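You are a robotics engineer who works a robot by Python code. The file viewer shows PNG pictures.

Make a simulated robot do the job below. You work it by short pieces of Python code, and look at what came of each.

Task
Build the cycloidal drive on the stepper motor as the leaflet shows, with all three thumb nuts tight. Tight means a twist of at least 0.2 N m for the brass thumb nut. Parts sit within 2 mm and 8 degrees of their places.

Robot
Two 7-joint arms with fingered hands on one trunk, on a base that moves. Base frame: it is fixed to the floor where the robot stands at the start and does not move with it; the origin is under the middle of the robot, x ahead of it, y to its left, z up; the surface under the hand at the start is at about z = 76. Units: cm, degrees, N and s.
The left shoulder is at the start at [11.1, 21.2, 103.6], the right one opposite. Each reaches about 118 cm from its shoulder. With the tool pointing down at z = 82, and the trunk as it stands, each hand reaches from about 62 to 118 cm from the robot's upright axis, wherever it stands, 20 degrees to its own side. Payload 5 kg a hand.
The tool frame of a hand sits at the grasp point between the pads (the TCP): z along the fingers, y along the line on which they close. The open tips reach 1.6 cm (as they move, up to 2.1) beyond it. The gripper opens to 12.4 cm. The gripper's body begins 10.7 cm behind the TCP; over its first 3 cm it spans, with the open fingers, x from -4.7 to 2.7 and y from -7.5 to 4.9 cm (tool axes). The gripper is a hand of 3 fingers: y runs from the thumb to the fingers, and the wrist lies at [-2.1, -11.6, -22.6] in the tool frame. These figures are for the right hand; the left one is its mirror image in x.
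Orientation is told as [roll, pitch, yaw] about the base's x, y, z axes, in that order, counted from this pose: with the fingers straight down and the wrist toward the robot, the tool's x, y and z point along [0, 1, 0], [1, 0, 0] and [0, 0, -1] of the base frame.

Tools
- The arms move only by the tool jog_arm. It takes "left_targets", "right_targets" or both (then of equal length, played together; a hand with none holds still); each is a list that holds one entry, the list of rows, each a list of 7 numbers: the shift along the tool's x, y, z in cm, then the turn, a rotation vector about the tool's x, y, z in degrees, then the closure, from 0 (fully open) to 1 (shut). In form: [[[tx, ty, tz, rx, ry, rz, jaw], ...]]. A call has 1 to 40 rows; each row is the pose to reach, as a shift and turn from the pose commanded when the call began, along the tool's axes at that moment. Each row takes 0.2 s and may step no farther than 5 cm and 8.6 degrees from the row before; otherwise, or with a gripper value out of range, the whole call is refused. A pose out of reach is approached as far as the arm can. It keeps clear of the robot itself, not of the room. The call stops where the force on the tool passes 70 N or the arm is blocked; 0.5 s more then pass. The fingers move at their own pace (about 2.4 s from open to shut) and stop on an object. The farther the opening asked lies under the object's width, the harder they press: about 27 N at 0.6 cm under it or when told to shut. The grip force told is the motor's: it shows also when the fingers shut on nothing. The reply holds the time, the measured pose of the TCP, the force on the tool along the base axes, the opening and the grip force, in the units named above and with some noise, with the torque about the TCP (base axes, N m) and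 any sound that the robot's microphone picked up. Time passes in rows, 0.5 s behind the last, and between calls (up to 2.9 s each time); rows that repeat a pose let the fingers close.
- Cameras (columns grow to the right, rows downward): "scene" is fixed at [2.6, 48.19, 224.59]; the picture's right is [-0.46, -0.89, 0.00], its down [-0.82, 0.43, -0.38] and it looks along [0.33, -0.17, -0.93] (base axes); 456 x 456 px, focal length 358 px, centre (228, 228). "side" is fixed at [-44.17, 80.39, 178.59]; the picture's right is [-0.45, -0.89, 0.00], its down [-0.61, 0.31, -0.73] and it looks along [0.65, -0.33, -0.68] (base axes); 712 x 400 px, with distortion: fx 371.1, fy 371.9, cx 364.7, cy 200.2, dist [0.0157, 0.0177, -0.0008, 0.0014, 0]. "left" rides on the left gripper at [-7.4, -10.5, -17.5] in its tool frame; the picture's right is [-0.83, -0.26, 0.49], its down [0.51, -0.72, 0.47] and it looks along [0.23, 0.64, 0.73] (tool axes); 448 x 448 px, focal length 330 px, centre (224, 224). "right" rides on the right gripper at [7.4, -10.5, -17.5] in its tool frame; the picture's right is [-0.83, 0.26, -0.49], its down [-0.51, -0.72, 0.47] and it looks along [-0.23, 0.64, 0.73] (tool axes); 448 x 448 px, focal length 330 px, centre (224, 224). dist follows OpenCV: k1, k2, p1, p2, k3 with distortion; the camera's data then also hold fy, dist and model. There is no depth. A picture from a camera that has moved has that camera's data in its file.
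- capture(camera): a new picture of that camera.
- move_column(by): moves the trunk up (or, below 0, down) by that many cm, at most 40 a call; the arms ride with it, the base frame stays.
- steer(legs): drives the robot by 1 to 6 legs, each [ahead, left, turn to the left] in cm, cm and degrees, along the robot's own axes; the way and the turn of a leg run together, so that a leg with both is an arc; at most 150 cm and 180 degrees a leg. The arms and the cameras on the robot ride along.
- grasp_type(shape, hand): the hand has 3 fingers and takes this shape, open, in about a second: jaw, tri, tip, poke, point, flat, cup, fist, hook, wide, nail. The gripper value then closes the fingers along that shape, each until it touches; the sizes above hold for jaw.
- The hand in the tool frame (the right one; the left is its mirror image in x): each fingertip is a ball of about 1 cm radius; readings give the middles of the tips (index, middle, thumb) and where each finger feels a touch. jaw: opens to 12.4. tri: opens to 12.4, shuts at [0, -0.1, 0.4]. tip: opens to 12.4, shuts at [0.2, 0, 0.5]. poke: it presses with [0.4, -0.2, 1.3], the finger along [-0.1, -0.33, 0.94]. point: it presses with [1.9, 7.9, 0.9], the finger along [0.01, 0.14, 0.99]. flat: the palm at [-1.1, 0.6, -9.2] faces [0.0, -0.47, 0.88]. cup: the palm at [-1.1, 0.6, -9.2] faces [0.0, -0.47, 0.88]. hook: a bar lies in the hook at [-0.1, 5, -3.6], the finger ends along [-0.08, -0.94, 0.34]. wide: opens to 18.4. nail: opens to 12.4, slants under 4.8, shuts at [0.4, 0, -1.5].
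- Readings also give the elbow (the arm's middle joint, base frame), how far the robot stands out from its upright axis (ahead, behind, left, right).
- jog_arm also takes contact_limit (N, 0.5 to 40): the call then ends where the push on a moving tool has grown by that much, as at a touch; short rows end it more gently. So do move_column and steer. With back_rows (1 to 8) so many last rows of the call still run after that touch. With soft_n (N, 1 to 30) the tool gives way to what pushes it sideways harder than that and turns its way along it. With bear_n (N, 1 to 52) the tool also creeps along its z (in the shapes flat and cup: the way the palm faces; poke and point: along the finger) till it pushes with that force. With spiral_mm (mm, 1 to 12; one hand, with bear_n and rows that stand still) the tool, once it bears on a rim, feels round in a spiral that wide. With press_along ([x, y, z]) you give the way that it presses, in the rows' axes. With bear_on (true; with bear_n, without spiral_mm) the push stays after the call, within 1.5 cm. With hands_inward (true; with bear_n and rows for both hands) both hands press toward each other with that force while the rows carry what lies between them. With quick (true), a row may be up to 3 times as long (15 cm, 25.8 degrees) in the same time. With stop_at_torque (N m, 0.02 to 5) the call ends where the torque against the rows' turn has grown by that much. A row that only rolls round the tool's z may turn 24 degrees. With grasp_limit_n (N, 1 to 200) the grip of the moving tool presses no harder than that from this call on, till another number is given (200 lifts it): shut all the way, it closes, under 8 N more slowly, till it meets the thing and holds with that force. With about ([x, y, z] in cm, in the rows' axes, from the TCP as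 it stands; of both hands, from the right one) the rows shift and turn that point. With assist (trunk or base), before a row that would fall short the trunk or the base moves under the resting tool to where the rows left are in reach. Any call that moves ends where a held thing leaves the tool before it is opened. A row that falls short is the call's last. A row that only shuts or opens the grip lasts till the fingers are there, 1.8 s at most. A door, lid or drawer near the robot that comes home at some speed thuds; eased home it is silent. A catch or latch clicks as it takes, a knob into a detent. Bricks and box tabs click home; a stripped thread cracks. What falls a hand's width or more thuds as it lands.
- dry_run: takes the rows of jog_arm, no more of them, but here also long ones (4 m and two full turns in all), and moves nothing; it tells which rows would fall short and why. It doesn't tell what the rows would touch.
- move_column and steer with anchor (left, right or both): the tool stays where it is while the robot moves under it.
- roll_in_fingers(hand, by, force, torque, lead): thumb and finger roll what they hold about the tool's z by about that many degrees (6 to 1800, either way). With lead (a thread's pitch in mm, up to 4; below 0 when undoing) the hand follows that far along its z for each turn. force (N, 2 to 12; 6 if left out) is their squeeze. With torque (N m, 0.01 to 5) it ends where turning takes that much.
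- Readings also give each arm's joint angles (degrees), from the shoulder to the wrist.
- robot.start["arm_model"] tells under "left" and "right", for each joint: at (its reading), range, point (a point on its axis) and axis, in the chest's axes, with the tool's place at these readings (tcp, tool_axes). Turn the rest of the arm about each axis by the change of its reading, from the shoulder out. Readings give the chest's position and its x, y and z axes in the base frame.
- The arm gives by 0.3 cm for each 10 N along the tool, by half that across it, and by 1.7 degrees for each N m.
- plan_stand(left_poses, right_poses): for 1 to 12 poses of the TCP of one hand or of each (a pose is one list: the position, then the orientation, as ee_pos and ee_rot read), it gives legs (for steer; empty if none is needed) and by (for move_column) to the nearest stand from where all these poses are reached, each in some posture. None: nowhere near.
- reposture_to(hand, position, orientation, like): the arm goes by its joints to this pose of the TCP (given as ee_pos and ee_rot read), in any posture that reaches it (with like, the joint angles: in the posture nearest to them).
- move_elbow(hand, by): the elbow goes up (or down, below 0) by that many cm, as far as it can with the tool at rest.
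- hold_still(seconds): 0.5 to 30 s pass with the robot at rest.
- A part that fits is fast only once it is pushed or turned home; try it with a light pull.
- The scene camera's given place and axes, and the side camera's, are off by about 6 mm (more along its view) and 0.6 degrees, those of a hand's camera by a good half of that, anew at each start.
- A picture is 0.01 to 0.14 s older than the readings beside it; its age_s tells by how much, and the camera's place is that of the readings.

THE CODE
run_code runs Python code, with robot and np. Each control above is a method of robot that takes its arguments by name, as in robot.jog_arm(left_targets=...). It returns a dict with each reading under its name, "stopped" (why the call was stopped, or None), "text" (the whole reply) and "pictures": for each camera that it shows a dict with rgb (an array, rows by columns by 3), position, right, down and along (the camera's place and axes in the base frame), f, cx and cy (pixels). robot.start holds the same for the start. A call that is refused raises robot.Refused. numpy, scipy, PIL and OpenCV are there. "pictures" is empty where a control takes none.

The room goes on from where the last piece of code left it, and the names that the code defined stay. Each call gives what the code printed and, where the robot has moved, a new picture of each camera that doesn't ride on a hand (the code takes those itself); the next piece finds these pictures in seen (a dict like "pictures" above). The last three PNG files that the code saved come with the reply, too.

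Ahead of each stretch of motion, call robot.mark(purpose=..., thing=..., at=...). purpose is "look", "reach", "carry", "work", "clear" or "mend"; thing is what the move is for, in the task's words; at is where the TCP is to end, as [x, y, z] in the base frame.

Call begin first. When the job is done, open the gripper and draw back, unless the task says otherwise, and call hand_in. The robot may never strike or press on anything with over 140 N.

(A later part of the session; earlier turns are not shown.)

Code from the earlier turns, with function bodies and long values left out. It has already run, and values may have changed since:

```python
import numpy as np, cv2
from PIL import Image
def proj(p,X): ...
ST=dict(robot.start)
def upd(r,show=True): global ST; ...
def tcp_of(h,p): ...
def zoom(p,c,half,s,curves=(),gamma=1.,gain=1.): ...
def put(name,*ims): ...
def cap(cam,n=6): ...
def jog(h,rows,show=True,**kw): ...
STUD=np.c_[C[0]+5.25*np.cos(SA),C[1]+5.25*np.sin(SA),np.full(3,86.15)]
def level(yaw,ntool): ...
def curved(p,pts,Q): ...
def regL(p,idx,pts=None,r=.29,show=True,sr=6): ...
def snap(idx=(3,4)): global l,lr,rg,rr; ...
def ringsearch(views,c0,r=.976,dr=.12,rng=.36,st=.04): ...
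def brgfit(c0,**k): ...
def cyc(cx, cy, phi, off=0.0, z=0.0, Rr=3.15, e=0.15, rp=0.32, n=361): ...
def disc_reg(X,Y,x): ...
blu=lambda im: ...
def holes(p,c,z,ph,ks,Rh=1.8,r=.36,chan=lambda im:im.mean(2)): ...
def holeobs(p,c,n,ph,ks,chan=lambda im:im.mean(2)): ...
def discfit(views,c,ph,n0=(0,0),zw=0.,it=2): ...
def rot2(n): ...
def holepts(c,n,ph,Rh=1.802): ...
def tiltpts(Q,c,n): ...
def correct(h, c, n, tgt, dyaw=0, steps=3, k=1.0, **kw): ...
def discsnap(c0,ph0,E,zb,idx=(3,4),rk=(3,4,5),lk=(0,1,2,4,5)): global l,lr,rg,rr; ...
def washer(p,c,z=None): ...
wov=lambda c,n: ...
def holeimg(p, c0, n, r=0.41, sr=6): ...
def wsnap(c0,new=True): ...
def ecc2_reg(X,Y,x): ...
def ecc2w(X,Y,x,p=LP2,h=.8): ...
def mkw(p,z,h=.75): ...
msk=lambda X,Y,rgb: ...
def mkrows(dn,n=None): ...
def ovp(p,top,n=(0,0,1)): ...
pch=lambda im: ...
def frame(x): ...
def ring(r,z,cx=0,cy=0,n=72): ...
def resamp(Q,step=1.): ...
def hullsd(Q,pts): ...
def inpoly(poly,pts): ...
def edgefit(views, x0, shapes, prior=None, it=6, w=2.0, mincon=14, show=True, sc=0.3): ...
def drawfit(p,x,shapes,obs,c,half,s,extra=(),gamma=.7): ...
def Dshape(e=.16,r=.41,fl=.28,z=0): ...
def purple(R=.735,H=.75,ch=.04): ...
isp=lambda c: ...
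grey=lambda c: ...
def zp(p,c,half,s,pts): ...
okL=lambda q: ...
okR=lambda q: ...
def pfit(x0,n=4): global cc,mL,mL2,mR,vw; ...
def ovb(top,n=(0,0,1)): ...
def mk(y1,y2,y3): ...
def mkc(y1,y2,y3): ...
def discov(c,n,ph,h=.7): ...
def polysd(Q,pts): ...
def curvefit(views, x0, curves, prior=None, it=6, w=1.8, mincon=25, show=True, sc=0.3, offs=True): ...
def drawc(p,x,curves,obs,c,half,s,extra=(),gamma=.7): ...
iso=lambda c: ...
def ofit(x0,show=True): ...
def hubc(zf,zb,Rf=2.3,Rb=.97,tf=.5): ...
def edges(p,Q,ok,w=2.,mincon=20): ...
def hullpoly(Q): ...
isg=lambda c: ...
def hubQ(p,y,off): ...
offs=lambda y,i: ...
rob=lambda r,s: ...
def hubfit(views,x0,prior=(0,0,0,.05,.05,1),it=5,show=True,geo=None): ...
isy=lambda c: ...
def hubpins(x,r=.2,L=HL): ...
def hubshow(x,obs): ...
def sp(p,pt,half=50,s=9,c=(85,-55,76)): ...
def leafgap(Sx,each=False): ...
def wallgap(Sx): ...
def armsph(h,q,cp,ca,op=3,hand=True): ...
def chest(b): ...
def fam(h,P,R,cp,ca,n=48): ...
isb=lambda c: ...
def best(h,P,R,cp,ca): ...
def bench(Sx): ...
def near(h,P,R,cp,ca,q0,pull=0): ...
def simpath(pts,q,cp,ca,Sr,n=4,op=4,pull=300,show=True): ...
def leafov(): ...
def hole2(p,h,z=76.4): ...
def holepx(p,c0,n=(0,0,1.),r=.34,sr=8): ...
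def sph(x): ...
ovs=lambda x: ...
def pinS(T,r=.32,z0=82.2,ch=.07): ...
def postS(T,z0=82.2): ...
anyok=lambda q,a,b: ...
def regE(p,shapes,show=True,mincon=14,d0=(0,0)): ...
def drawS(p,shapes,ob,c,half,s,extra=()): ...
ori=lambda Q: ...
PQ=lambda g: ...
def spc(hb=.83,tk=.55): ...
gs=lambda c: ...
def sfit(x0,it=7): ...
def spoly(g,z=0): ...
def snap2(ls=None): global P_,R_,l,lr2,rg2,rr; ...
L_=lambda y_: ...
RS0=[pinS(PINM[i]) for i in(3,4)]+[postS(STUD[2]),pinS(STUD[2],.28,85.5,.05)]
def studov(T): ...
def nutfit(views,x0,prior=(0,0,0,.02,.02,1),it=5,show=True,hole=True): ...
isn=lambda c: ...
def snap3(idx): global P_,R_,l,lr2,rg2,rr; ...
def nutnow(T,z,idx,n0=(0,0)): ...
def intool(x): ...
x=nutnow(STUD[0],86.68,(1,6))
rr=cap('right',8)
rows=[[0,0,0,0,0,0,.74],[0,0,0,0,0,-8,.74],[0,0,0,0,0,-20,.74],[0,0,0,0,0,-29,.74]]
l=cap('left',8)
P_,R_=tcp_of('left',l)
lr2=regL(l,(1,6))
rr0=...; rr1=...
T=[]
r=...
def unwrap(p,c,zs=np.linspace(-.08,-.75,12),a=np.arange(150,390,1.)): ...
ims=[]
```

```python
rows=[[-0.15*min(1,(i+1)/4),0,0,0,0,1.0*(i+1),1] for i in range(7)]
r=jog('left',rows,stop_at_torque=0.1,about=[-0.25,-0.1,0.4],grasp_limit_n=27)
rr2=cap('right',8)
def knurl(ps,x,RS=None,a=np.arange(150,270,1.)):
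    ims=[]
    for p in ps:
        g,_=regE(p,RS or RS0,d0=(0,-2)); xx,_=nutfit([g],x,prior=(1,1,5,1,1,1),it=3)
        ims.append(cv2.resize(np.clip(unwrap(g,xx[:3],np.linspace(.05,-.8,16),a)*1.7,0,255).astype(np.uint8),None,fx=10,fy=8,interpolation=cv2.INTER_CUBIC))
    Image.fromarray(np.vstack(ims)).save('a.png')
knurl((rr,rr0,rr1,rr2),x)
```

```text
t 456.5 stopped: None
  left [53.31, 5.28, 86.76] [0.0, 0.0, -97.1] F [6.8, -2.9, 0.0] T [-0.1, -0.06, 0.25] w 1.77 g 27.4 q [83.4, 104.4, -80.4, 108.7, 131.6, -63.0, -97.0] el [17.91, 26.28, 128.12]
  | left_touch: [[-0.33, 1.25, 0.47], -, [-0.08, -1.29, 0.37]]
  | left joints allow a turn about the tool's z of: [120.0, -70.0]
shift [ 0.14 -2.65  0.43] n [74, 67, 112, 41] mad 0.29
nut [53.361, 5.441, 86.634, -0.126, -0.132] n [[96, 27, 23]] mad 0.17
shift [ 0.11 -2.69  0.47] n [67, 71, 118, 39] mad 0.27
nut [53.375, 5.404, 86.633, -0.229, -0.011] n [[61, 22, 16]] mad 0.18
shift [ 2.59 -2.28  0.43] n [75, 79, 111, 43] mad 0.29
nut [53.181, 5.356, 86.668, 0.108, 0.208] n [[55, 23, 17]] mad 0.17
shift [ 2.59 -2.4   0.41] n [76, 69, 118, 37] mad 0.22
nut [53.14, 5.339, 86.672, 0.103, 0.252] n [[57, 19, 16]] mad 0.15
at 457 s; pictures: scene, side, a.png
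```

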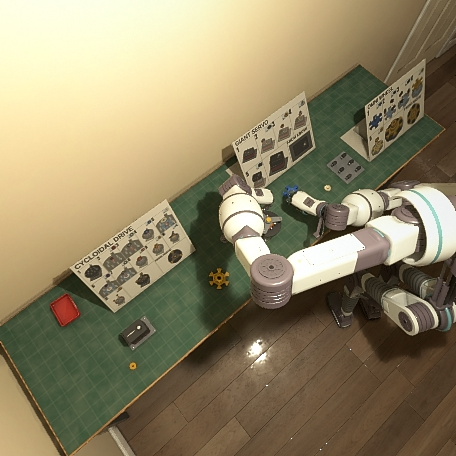

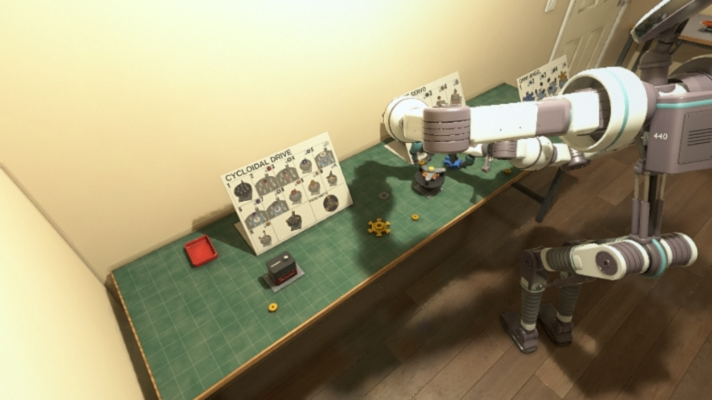

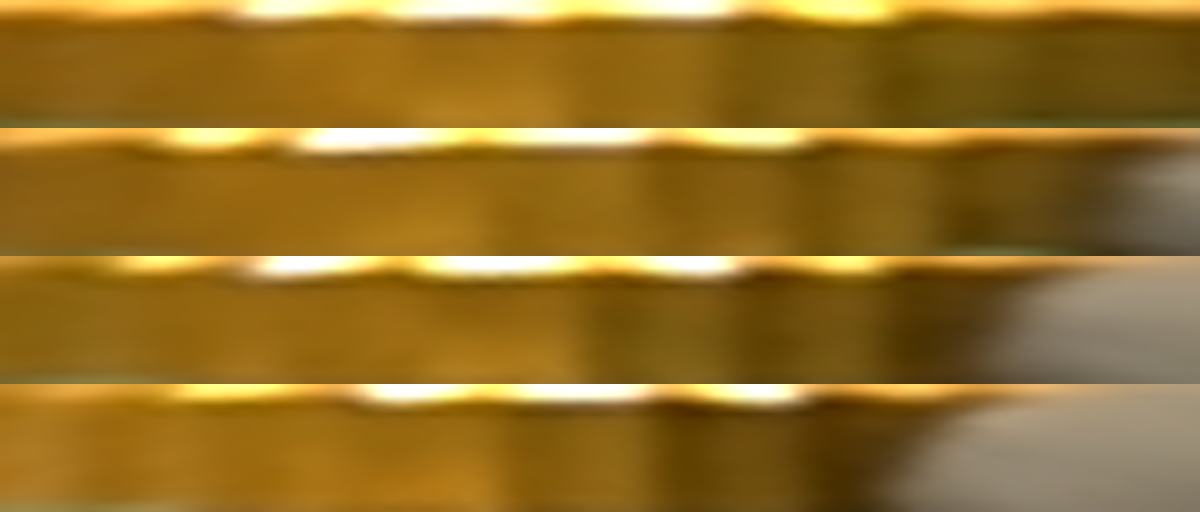

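```python
rows=[[0,0,0,0,0,0,.74],[0.05,0,0,0,0,-8,.74],[0.1,0,0,0,0,-21,.74],[0.12,0,0,0,0,-31,.74]]
r=jog('left',rows,about=[-0.05,-0.05,0.4])
x0=np.array([53.233,5.36,86.66,0,0,0])
l=cap('left',8); rr0=cap('right',8); P_,R_=tcp_of('left',l); lr2=regL(l,(1,6)); ZT=P_[2]
print(P_, 'nut in tool',intool(x0).round(2), r['left_fingertips'])
x=nutnow(STUD[0],86.66,(1,6))
```

```text
t 459.0 stopped: None
  left [53.18, 5.36, 86.82] [-0.4, -0.1, -66.8] F [0.3, 0.8, 0.4] T [0.02, 0.0, -0.04] w 3.2 g 0.0 q [80.5, 111.2, -82.5, 115.3, 133.0, -41.3, -76.1] el [13.32, 25.49, 131.87]
  | left joints allow a turn about the tool's z of: [150.0, -40.0]
left shifts [[2.12, 1.11], [2.35, 1.22]]
[53.11755803  5.37471083 86.80216059] nut in tool [-0.03 -0.1   0.14] [[-0.11, 2.55, 0.57], [1.35, -0.39, -5.68], [-0.05, -2.77, 0.34]]
shift [ 1.05 -4.47  0.47] n [56, 48, 116, 41] mad 0.22
left shifts [[2.12, 1.11], [2.35, 1.22]]
nut [53.231, 5.359, 86.684, 0.026, -0.145] n [[102, 71, 26], [94, 33, 20]] mad 0.22
bottom off [ 0.087  0.007 -0.666] in tool [0.1  0.06 0.12]
at 459 s; pictures: scene, side, a.png
```

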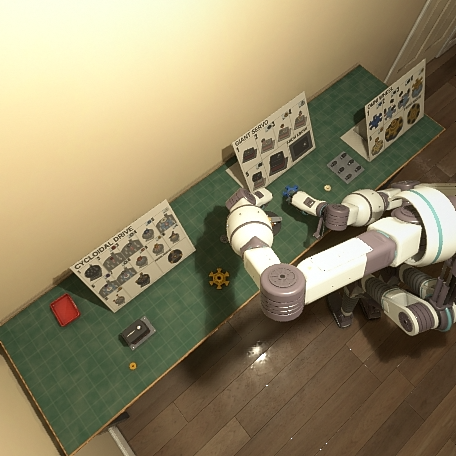

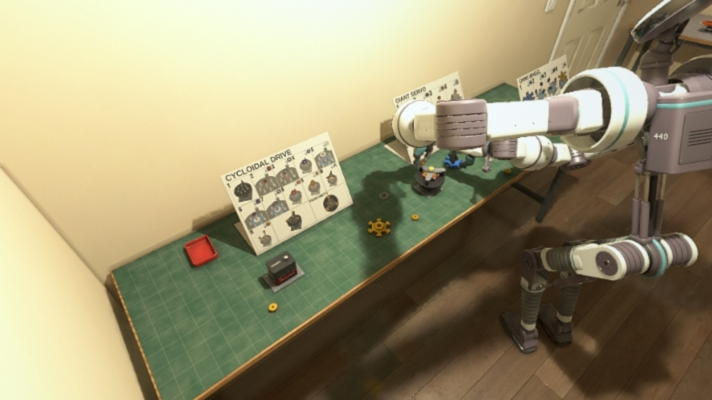

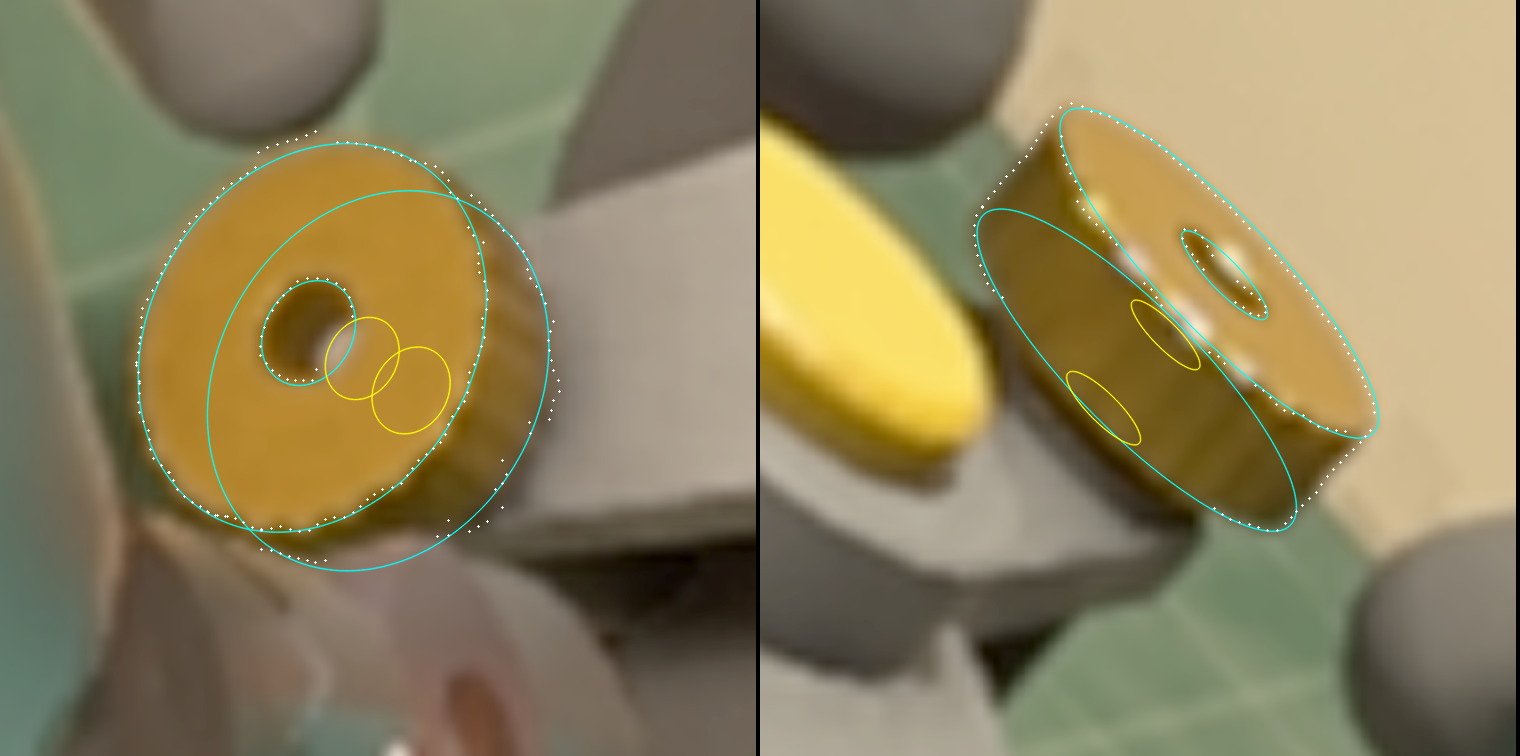

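```python
def shiftof(a,b,box):
    x0,y0,x1,y1=box; A=cv2.cvtColor(a['rgb'],cv2.COLOR_RGB2GRAY).astype(np.float32); B=cv2.cvtColor(b['rgb'],cv2.COLOR_RGB2GRAY).astype(np.float32)
    w=cv2.createHanningWindow((x1-x0,y1-y0),cv2.CV_32F)
    return np.round(cv2.phaseCorrelate(A[y0:y1,x0:x1].copy(),B[y0:y1,x0:x1].copy(),w)[0],2)
for a_,b_ in((rr0,rr1),(rr1,rr2)):
    print('assembly',shiftof(a_,b_,(0,70,140,200)),'leaflet',shiftof(a_,b_,(180,100,290,210)))
r=jog('left',[[0,0,0,0,0,0,1]]*2,grasp_limit_n=27)
if r['left_gripper_force']>18:
    rr3=cap('right',8)
    r=jog('left',[[0,0,0,0,0,2.0*(i+1),1] for i in range(13)],stop_at_torque=0.32,about=[-0.08,-0.08,0.4])
    rr4=cap('right',8)
    knurl((rr3,rr4),x)
```

```text
assembly [0.14 0.36] leaflet [ 0.41 -0.15]
assembly [-0.79  0.09] leaflet [-0.17 -0.22]
t 460.7 stopped: None
  left [52.78, 5.44, 86.79] [-0.5, -0.1, -66.7] F [-16.4, -3.1, 1.3] T [-0.04, 0.04, -0.08] w 1.67 g 27.3 q [80.6, 111.4, -82.9, 115.5, 133.3, -41.3, -76.4] el [13.18, 25.9, 132.04]
  | left_mean force: [-1.8, 1.12, 0.06]
  | left_touch: [[-0.64, 0.92, 0.45], -, [0.36, -1.18, 0.26]]
  | right_mean force: [-0.24, 0.04, 0.01]
  | left joints allow a turn about the tool's z of: [150.0, -40.0]
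t 463.6 stopped: None
  left [52.39, 5.41, 86.81] [-0.5, -0.5, -92.5] F [-16.6, 0.8, 0.1] T [-0.04, 0.07, 0.04] w 1.7 g 27.0 q [82.3, 105.8, -80.7, 109.7, 133.2, -60.0, -94.9] el [17.14, 26.36, 129.11]
  | left_touch: [[0.0, 1.15, 0.4], -, [-0.05, -1.11, 0.33]]
  | left joints allow a turn about the tool's z of: [120.0, -60.0]
shift [ 1.76 -2.76  0.45] n [53, 47, 113, 41] mad 0.2
nut [53.186, 5.314, 86.733, -0.233, -0.278] n [[48, 12, 12]] mad 0.26
shift [ 1.79 -2.7   0.42] n [52, 44, 104, 44] mad 0.21
nut [53.11, 5.209, 86.756, -0.43, -0.452] n [[50, 10, 10]] mad 0.26
at 464 s; pictures: scene, side, a.png
```

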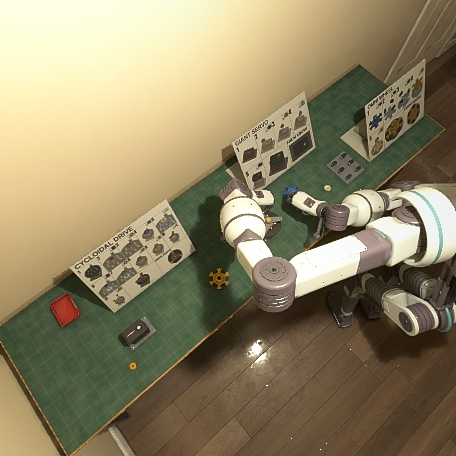

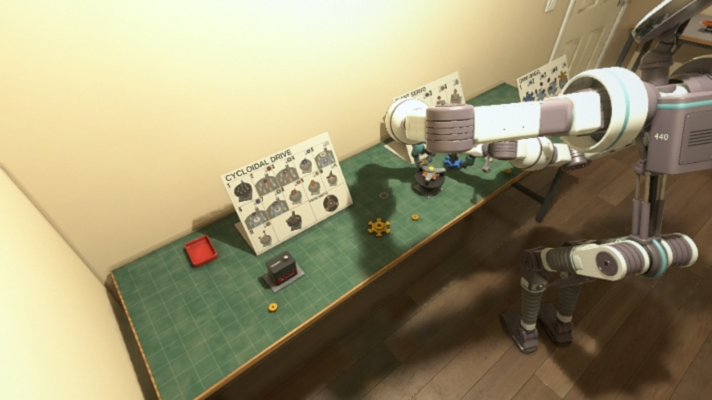

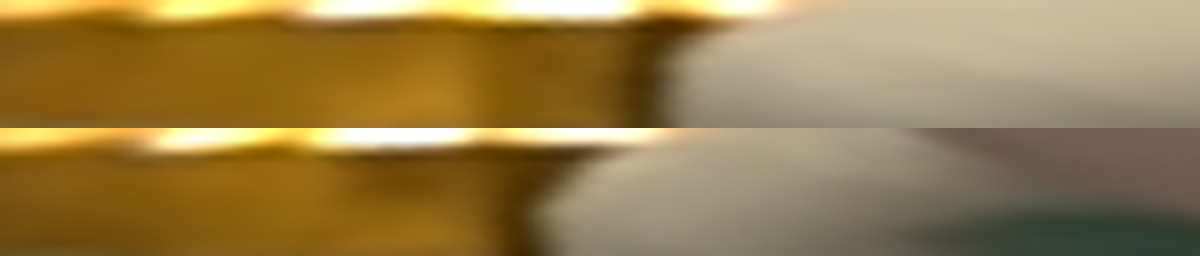

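```python
l=cap('left',8); 
put('a.png',zoom(rr3,x[:3],60,6),zoom(rr4,x[:3],60,6))
put('b.png',zoom(l,x[:3],70,6))
print(ST['left_fingertips'],ST['left_touch'])
```

```text
[[-0.32, 1.65, 0.36], [1.31, -0.26, -7.11], [-0.44, -1.79, 0.31]] [[0.0, 1.15, 0.4], None, [-0.05, -1.11, 0.33]]
at 464 s; pictures: a.png, b.png
```

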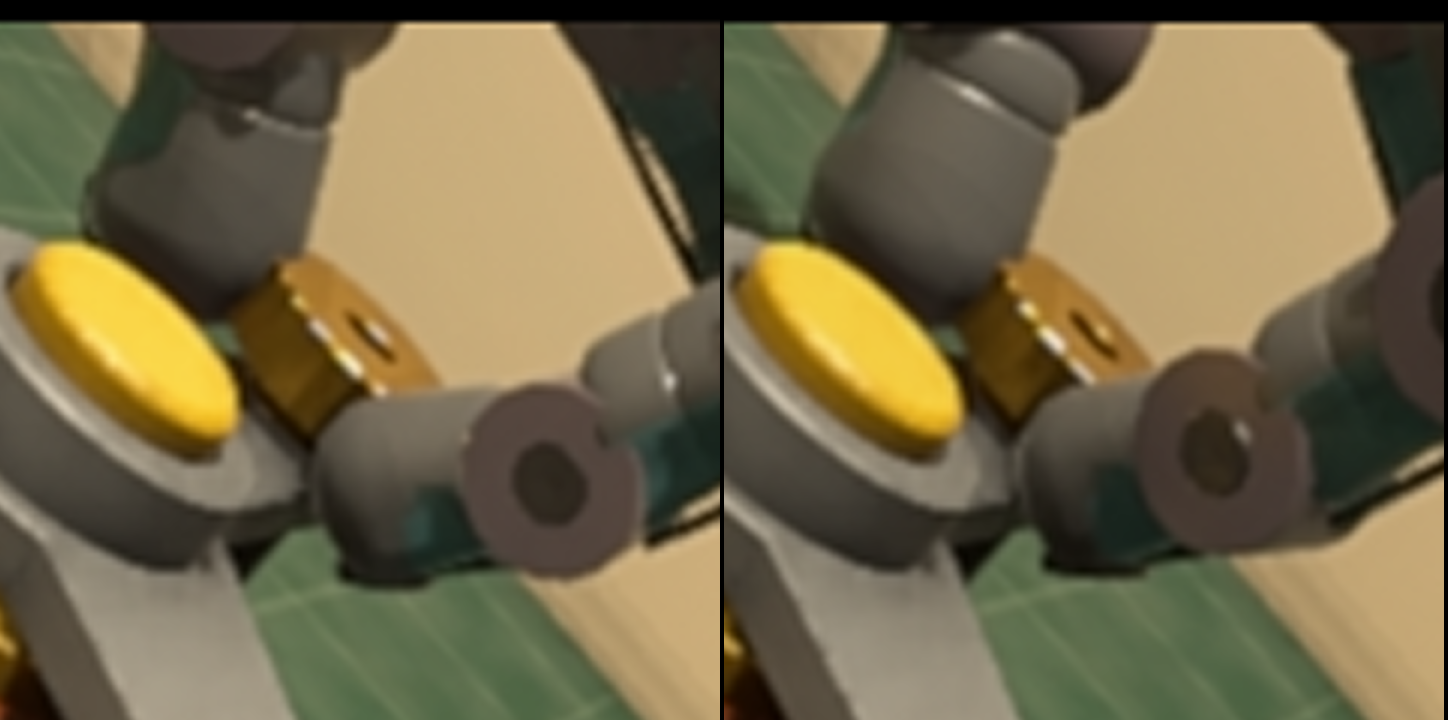

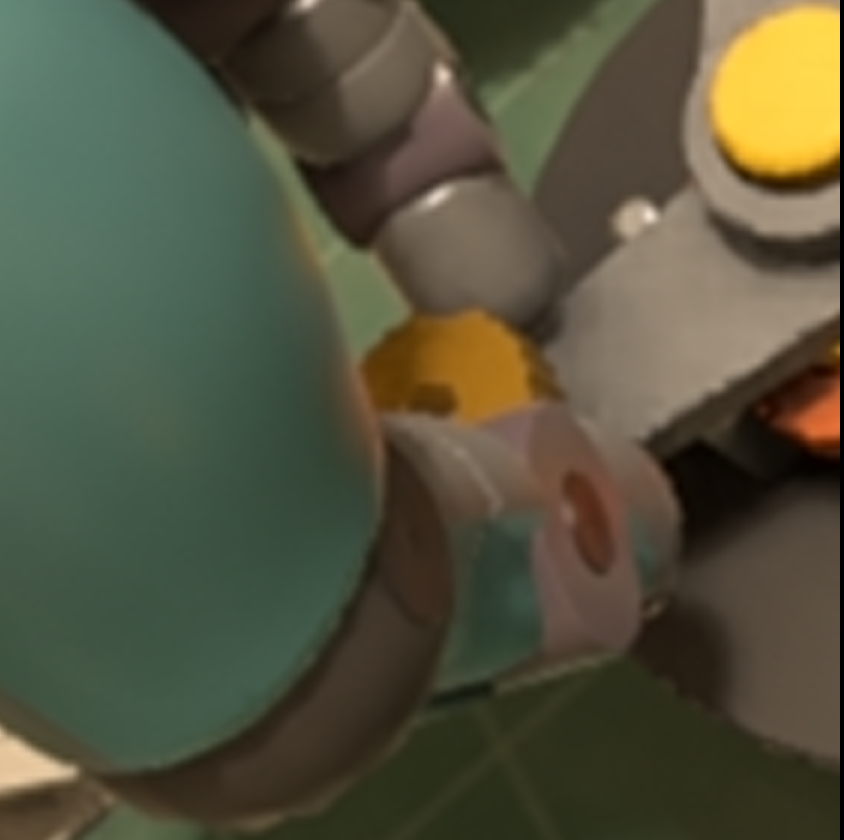

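```python
robot.mark(purpose='clear',thing='brass thumb nut',at=[52.9,5.4,86.8])
r=jog('left',[[0,0,0,0,0,0,.70]]*1)
rr5=cap('right',8)
knurl((rr0,rr5),x)
im=np.array(Image.open('a.png')); Image.fromarray(im).save('b.png')
x=nutnow(STUD[0],86.68,(1,6))
print(intool(x))
```

```text
t 465.8 stopped: None
  left [52.59, 5.33, 86.66] [-0.5, -0.5, -92.6] F [0.4, 0.8, -0.7] T [0.02, 0.0, 0.02] w 3.8 g 0.1 q [82.2, 105.9, -80.7, 109.7, 133.3, -59.9, -95.1] el [17.03, 25.94, 129.08]
  | left_mean force: [-4.36, 0.17, 0.55]
  | right_mean force: [-0.16, 0.02, 0.0]
  | left joints allow a turn about the tool's z of: [120.0, -110.0]
shift [ 1.03 -4.5   0.49] n [55, 51, 115, 43] mad 0.22
nut [53.309, 5.429, 86.645, 0.036, -0.161] n [[95, 29, 19]] mad 0.16
shift [ 2.01  0.24 -0.07] n [93, 68, 123, 29] mad 0.38
nut [53.488, 5.544, 86.684, -0.231, -0.171] n [[96, 28, 24]] mad 0.18
shift [ 2.09  0.2  -0.06] n [92, 68, 125, 29] mad 0.37
left shifts [[1.76, -3.07], [2.19, -2.11]]
nut [53.164, 5.374, 86.781, 0.166, -0.635] n [[104, 46, 28], [97, 28, 26]] mad 0.21
bottom off [ 0.017  0.032 -0.569] in tool [ 0.65 -0.13 -0.09]
[0.50850032 0.02785788 0.01617114]
at 466 s; pictures: scene, side, b.png, a.png
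```

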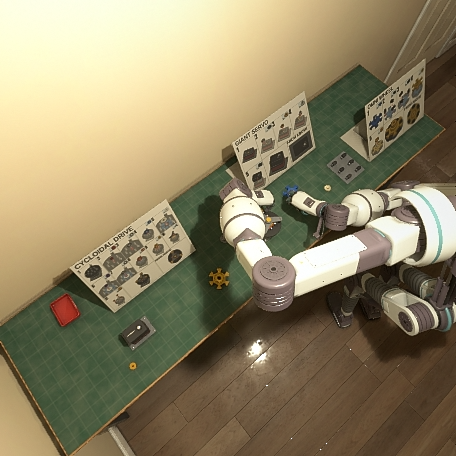

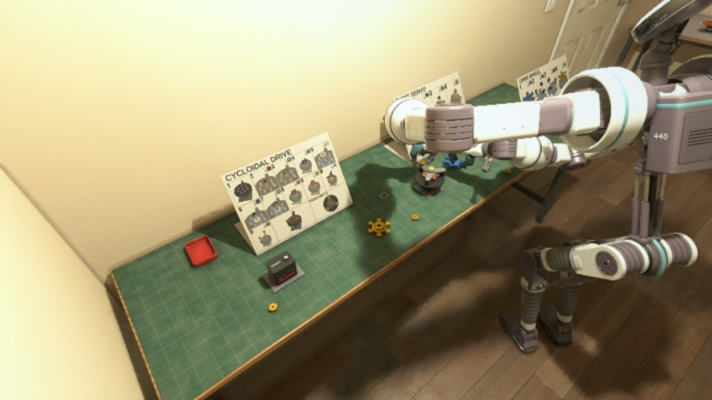

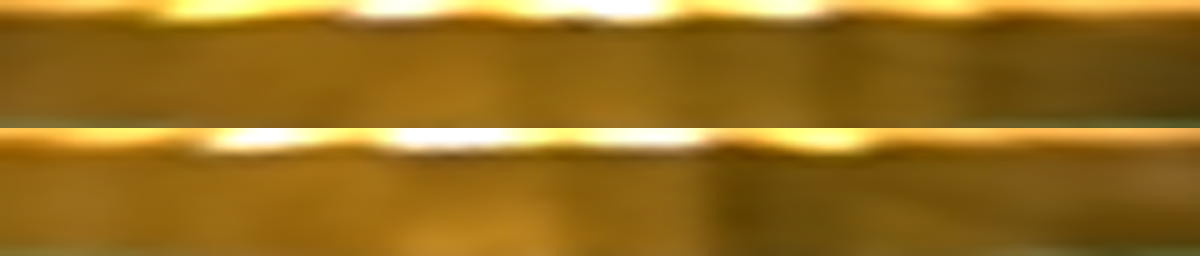

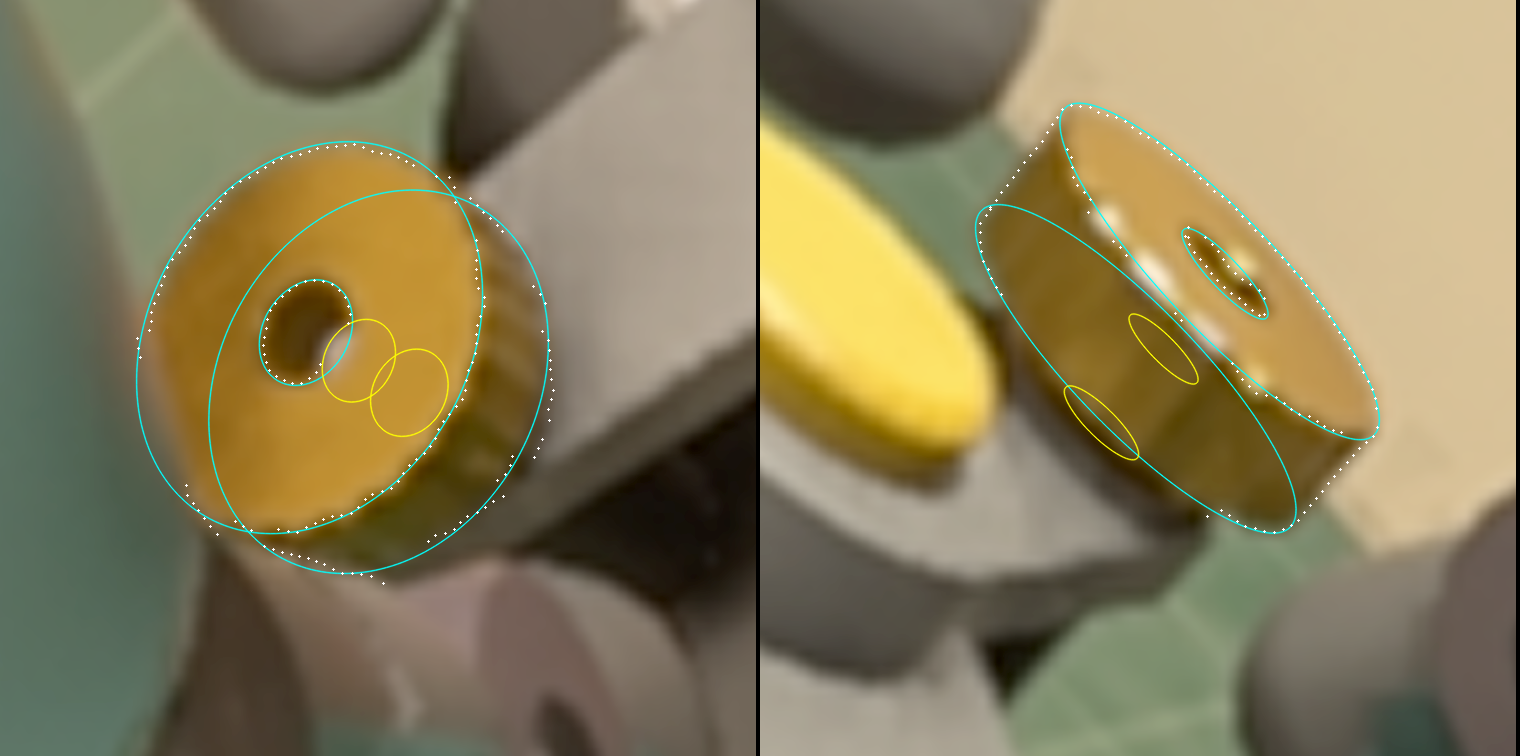

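```python
for nm,box in (('hub',(60,15,125,85)),('pins',(0,70,100,160)),('post',(80,130,150,200)),('plate',(0,200,100,270)),('leaflet',(180,100,290,210)),('leaflet2',(330,10,440,110)),('mat',(20,270,120,400))):
    print(nm,shiftof(rr0,rr5,box))
print(rr0['position'],rr5['position'],rr0['along'],rr5['along'])
g0,o0=regE(rr0,RS0,d0=(0,-2)); g5,o5=regE(rr5,RS0,d0=(0,-2)); g6,_=regE(rr5,RS0,d0=(1,-4.5));g6,_=regE(rr5,RS0,d0=(2,2))
up=lambda p:cv2.resize(p['rgb'][:270,:200],None,fx=3.6,fy=3.6,interpolation=cv2.INTER_CUBIC)
put('a.png',up(rr0),up(rr5))
```

```text
hub [ 0.42 -0.17]
pins [0.38 0.14]
post [0.34 0.15]
plate [-0.07  0.29]
leaflet [0.1  0.05]
leaflet2 [ 0.17 -0.09]
mat [0.14 0.68]
[31.51349527 -6.04297643 94.0003241 ] [31.53350239 -6.27328924 93.93016367] [ 0.90728905 -0.04357014 -0.41824422] [ 0.90746201 -0.04326368 -0.41790065]
shift [ 1.03 -4.5   0.49] n [55, 51, 115, 43] mad 0.22
shift [ 2.01  0.24 -0.07] n [93, 68, 123, 29] mad 0.38
shift [ 0.24 -1.21 -0.4 ] n [30, 50, 52, 27] mad 0.4
shift [ 3.2  -0.25  0.5 ] n [76, 65, 110, 40] mad 0.29
at 466 s; pictures: a.png
```

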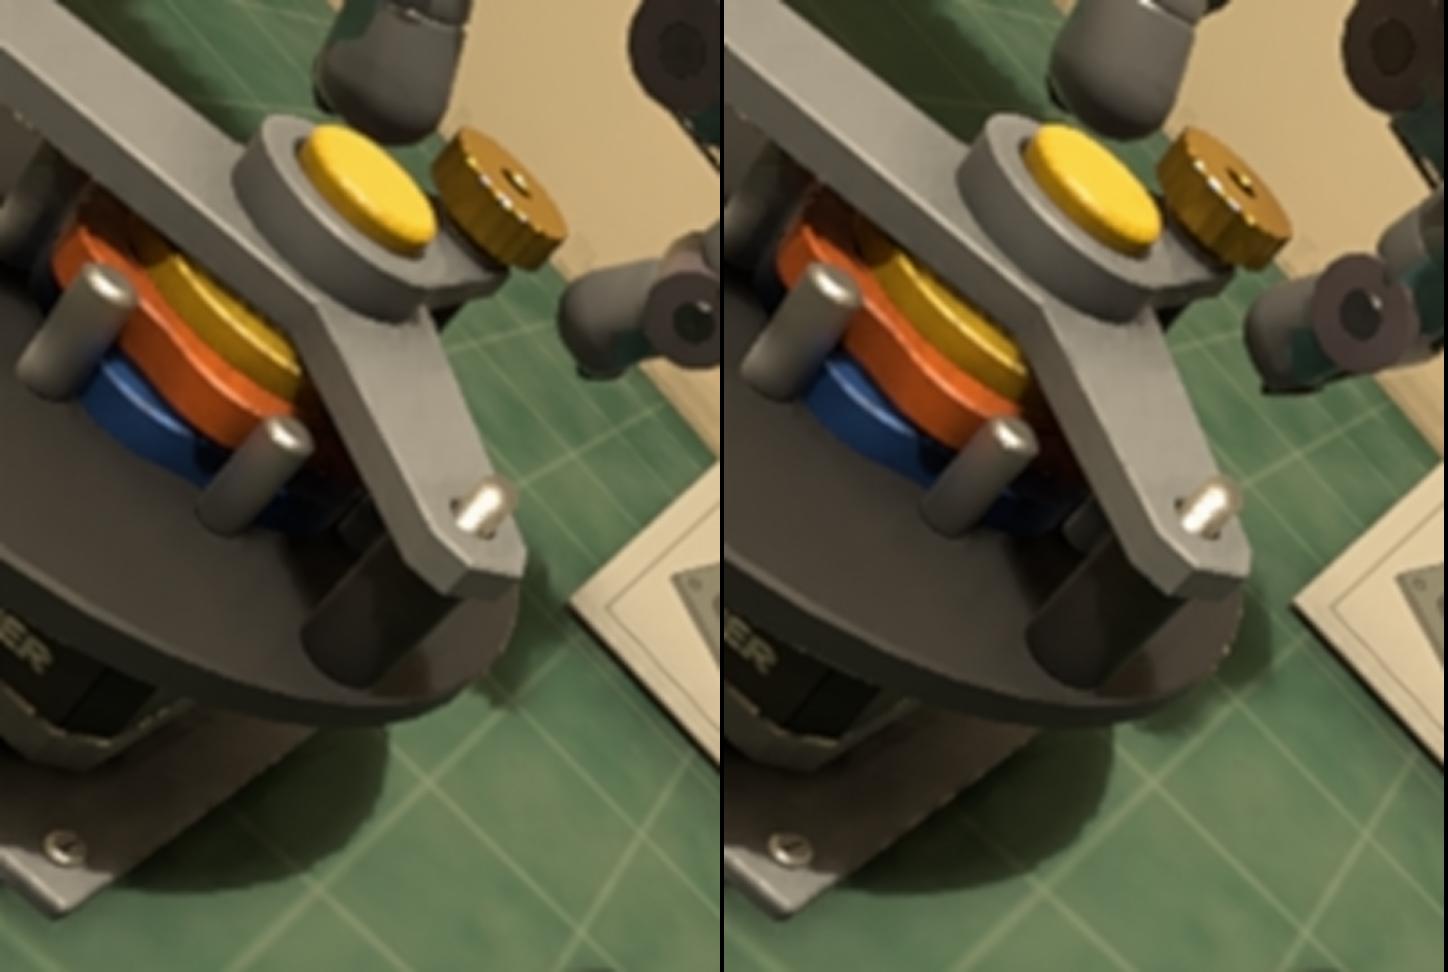

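```python
GR=dict(g0)   # fixed, registered pose of the parked right camera
def rcap(n=8):
    p=cap('right',n); g=dict(GR); g['rgb']=p['rgb']; return g
robot.mark(purpose='mend',thing='brass thumb nut',at=[53.15,5.45,86.8])
rows=[[0.3,0.04,0,0,0,-7,.72],[0.5,0.07,-0.03,0,0,-15,.72],[0.58,0.08,-0.05,0,0,-22,.72],[0.58,0.08,-0.05,0,0,-26,.72]]
r=jog('left',rows,about=[-0.07,-0.05,0.4])
l=cap('left',8); P_,R_=tcp_of('left',l); lr2=regL(l,(1,6)); ZT=P_[2]; ra=rcap()
x,obs=nutfit([lr2,ra],x0,it=6)
print(P_, 'nut in tool',intool(x).round(2), r['left_fingertips'])
put('a.png',zoom(lr2,x[:3],50,7),zoom(ra,x[:3],50,7))
```

```text
t 466.9 stopped: None
  left [53.8, 5.26, 86.89] [-0.3, -0.3, -66.6] F [-0.4, -0.1, 0.7] T [0.01, 0.0, -0.02] w 3.49 g 0.1 q [79.8, 110.6, -81.6, 114.7, 133.4, -41.3, -76.0] el [14.06, 25.7, 131.73]
  | left joints allow a turn about the tool's z of: [150.0, -40.0]
left shifts [[1.89, 1.47], [1.76, 1.26]]
nut [53.237, 5.349, 86.682, -0.029, -0.12] n [[87, 76, 26], [89, 31, 22]] mad 0.25
[53.73203631  5.29473906 86.90669065] nut in tool [-0.53 -0.4   0.23] [[-0.16, 2.68, 0.49], [1.22, -0.38, -5.73], [-0.01, -2.88, 0.36]]
at 467 s; pictures: scene, side, a.png
```

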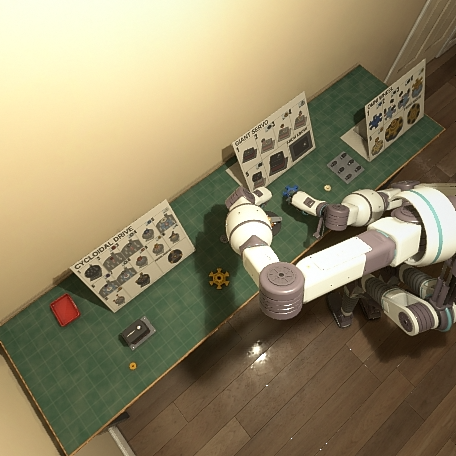

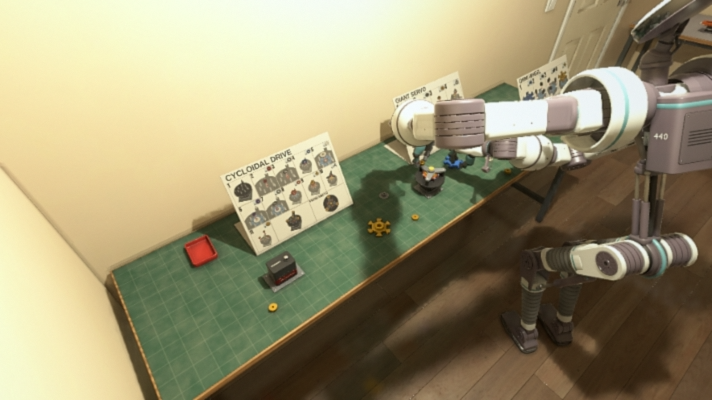

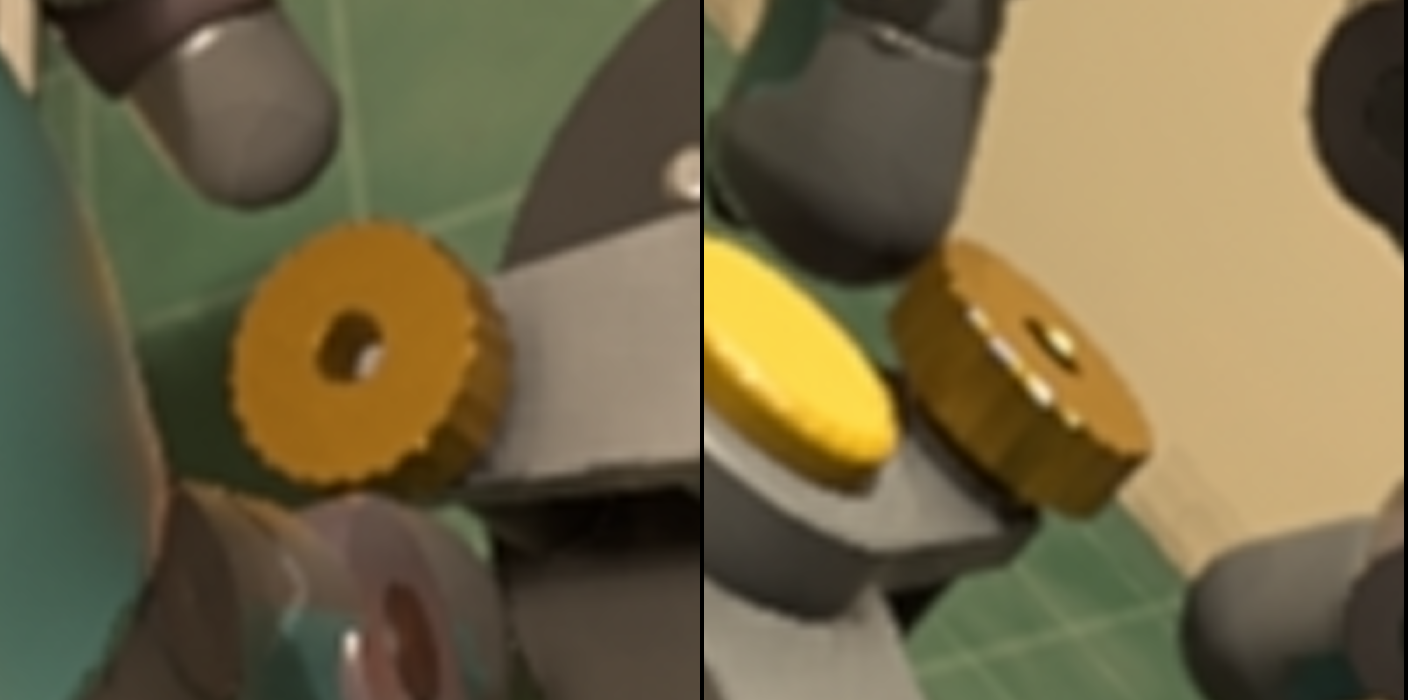

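```python
r=jog('left',[[-0.3,-0.22,0.08,0,0,0,.74],[-0.44,-0.33,0.12,0,0,0,.755]])
l=cap('left',8); P_,R_=tcp_of('left',l); lr2=regL(l,(1,6)); ZT=P_[2]; ra=rcap()
print(P_, 'nut in tool',intool(x).round(2), r['left_fingertips'])
put('a.png',zoom(lr2,x[:3],50,7),zoom(ra,x[:3],50,7))
```

```text
t 467.6 stopped: None
  left [53.28, 5.4, 86.66] [-0.3, -0.2, -66.7] F [0.3, 0.5, -0.5] T [-0.01, 0.01, 0.04] w 2.96 g 0.0 q [80.0, 111.1, -82.3, 115.1, 133.8, -41.0, -76.9] el [13.67, 25.94, 131.86]
  | left_touch: [-, -, [-0.17, -1.44, 0.34]]
  | left joints allow a turn about the tool's z of: [150.0, -40.0]
left shifts [[0.96, 0.62], [0.84, 0.82]]
[53.30455882  5.40384303 86.70275712] nut in tool [-0.13 -0.06  0.02] [[-0.23, 2.12, 0.51], [1.29, -0.43, -5.82], [-0.1, -2.39, 0.29]]
at 468 s; pictures: scene, side, a.png
```

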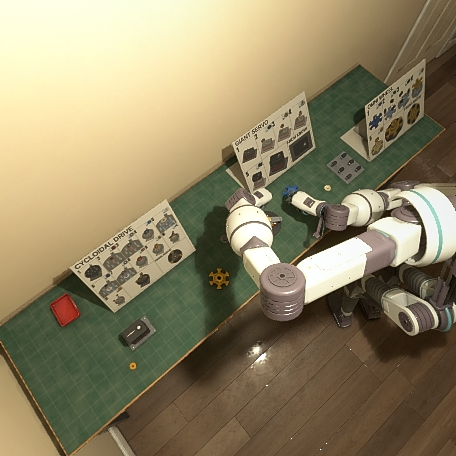

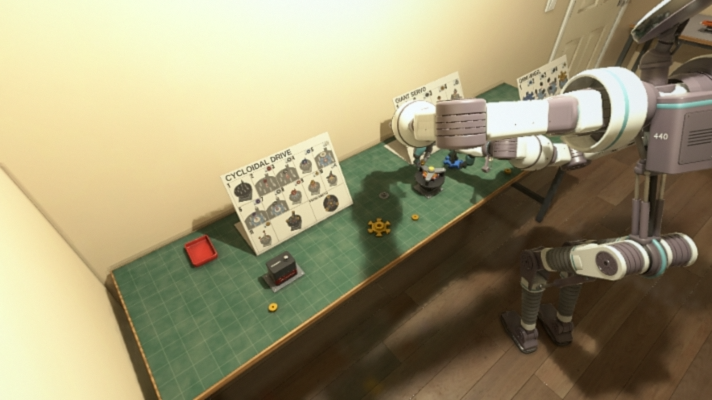

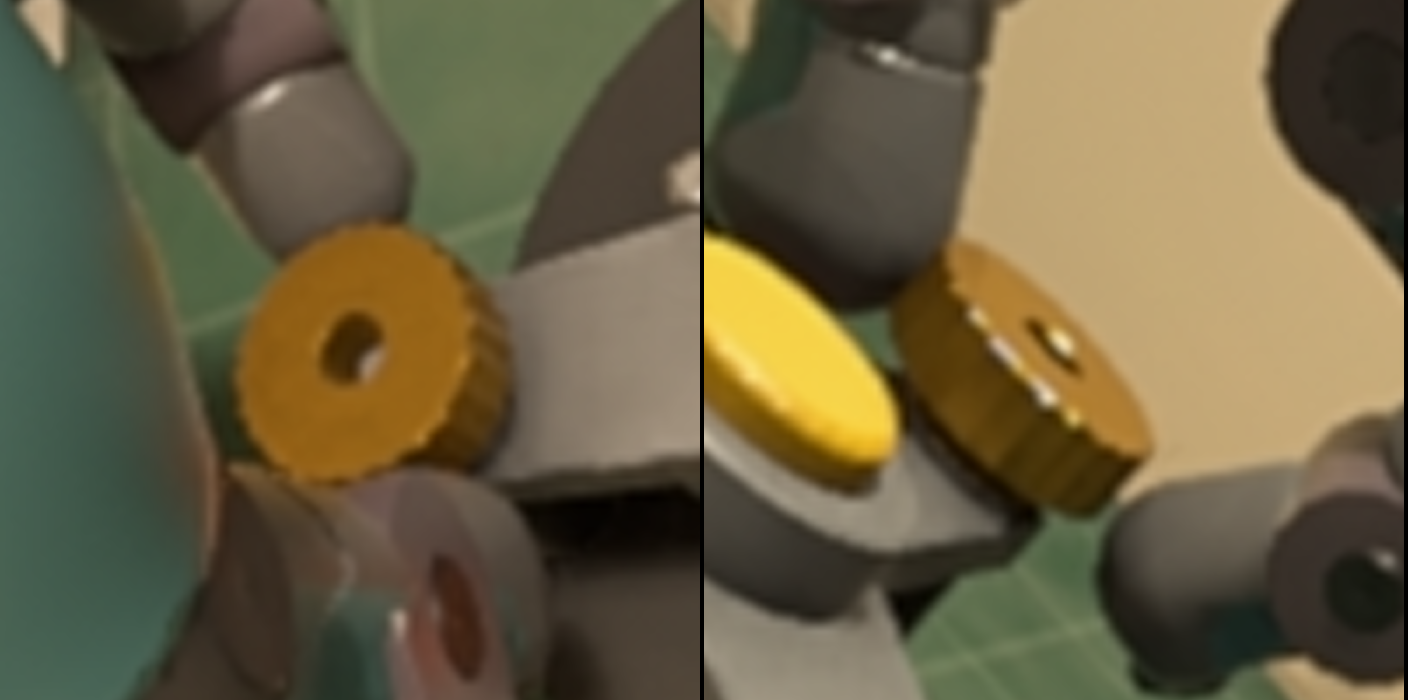

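```python
def knurl2(ps,c,a=np.arange(150,270,1.),name='a.png'):
    ims=[cv2.resize(np.clip(unwrap(p,c[:3],np.linspace(.05,-.8,16),a)*1.7,0,255).astype(np.uint8),None,fx=10,fy=8,interpolation=cv2.INTER_CUBIC) for p in ps]
    Image.fromarray(np.vstack(ims)).save(name)
robot.mark(purpose='work',thing='brass thumb nut',at=[53.3,5.4,86.7])
r=jog('left',[[0,0,0,0,0,0,1]]*2,grasp_limit_n=21)
print(r['left_fingertips'])
rb=rcap()
if r['left_gripper_force']>15 and np.hypot(*r['left_contact_force'][:2])<5:
    r=jog('left',[[0,0,0,0,0,1.6*(i+1),1] for i in range(12)],stop_at_torque=0.29,about=[-0.1,-0.05,0.4])
    print(r['left_fingertips'])
    rc=rcap(); knurl2((ra,rb,rc),x)
    put('b.png',zoom(rb,x[:3],50,7),zoom(rc,x[:3],50,7))
```

```text
t 469.3 stopped: None
  left [53.29, 5.37, 86.7] [-0.1, -0.3, -66.6] F [2.9, -1.3, 1.0] T [-0.04, -0.01, 0.06] w 1.98 g 21.7 q [80.0, 111.1, -82.3, 115.1, 133.8, -40.8, -76.8] el [13.65, 25.74, 131.95]
  | left_mean force: [1.53, -0.93, 0.22]
  | left_touch: [[-0.32, 1.02, 0.42], -, [-0.22, -1.48, 0.33]]
  | right_mean force: [-0.11, 0.0, 0.07]
  | left joints allow a turn about the tool's z of: [150.0, -40.0]
[[-0.24, 1.6, 0.41], [1.2, -0.39, -6.65], [0.0, -2.23, 0.32]]
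t 472.2 stopped: None
  left [53.22, 5.46, 86.74] [-0.1, -0.3, -85.8] F [1.9, -1.2, -0.2] T [-0.02, -0.04, 0.19] w 1.91 g 21.3 q [81.5, 107.0, -80.7, 110.8, 133.7, -54.8, -90.7] el [16.07, 26.19, 129.8]
  | left_touch: [[-0.31, 0.98, 0.57], -, [-0.14, -1.37, 0.42]]
  | left joints allow a turn about the tool's z of: [130.0, -110.0]
[[-0.16, 1.69, 0.52], [1.19, -0.32, -7.14], [-0.31, -2.23, 0.31]]
at 472 s; pictures: scene, side, a.png, b.png
```

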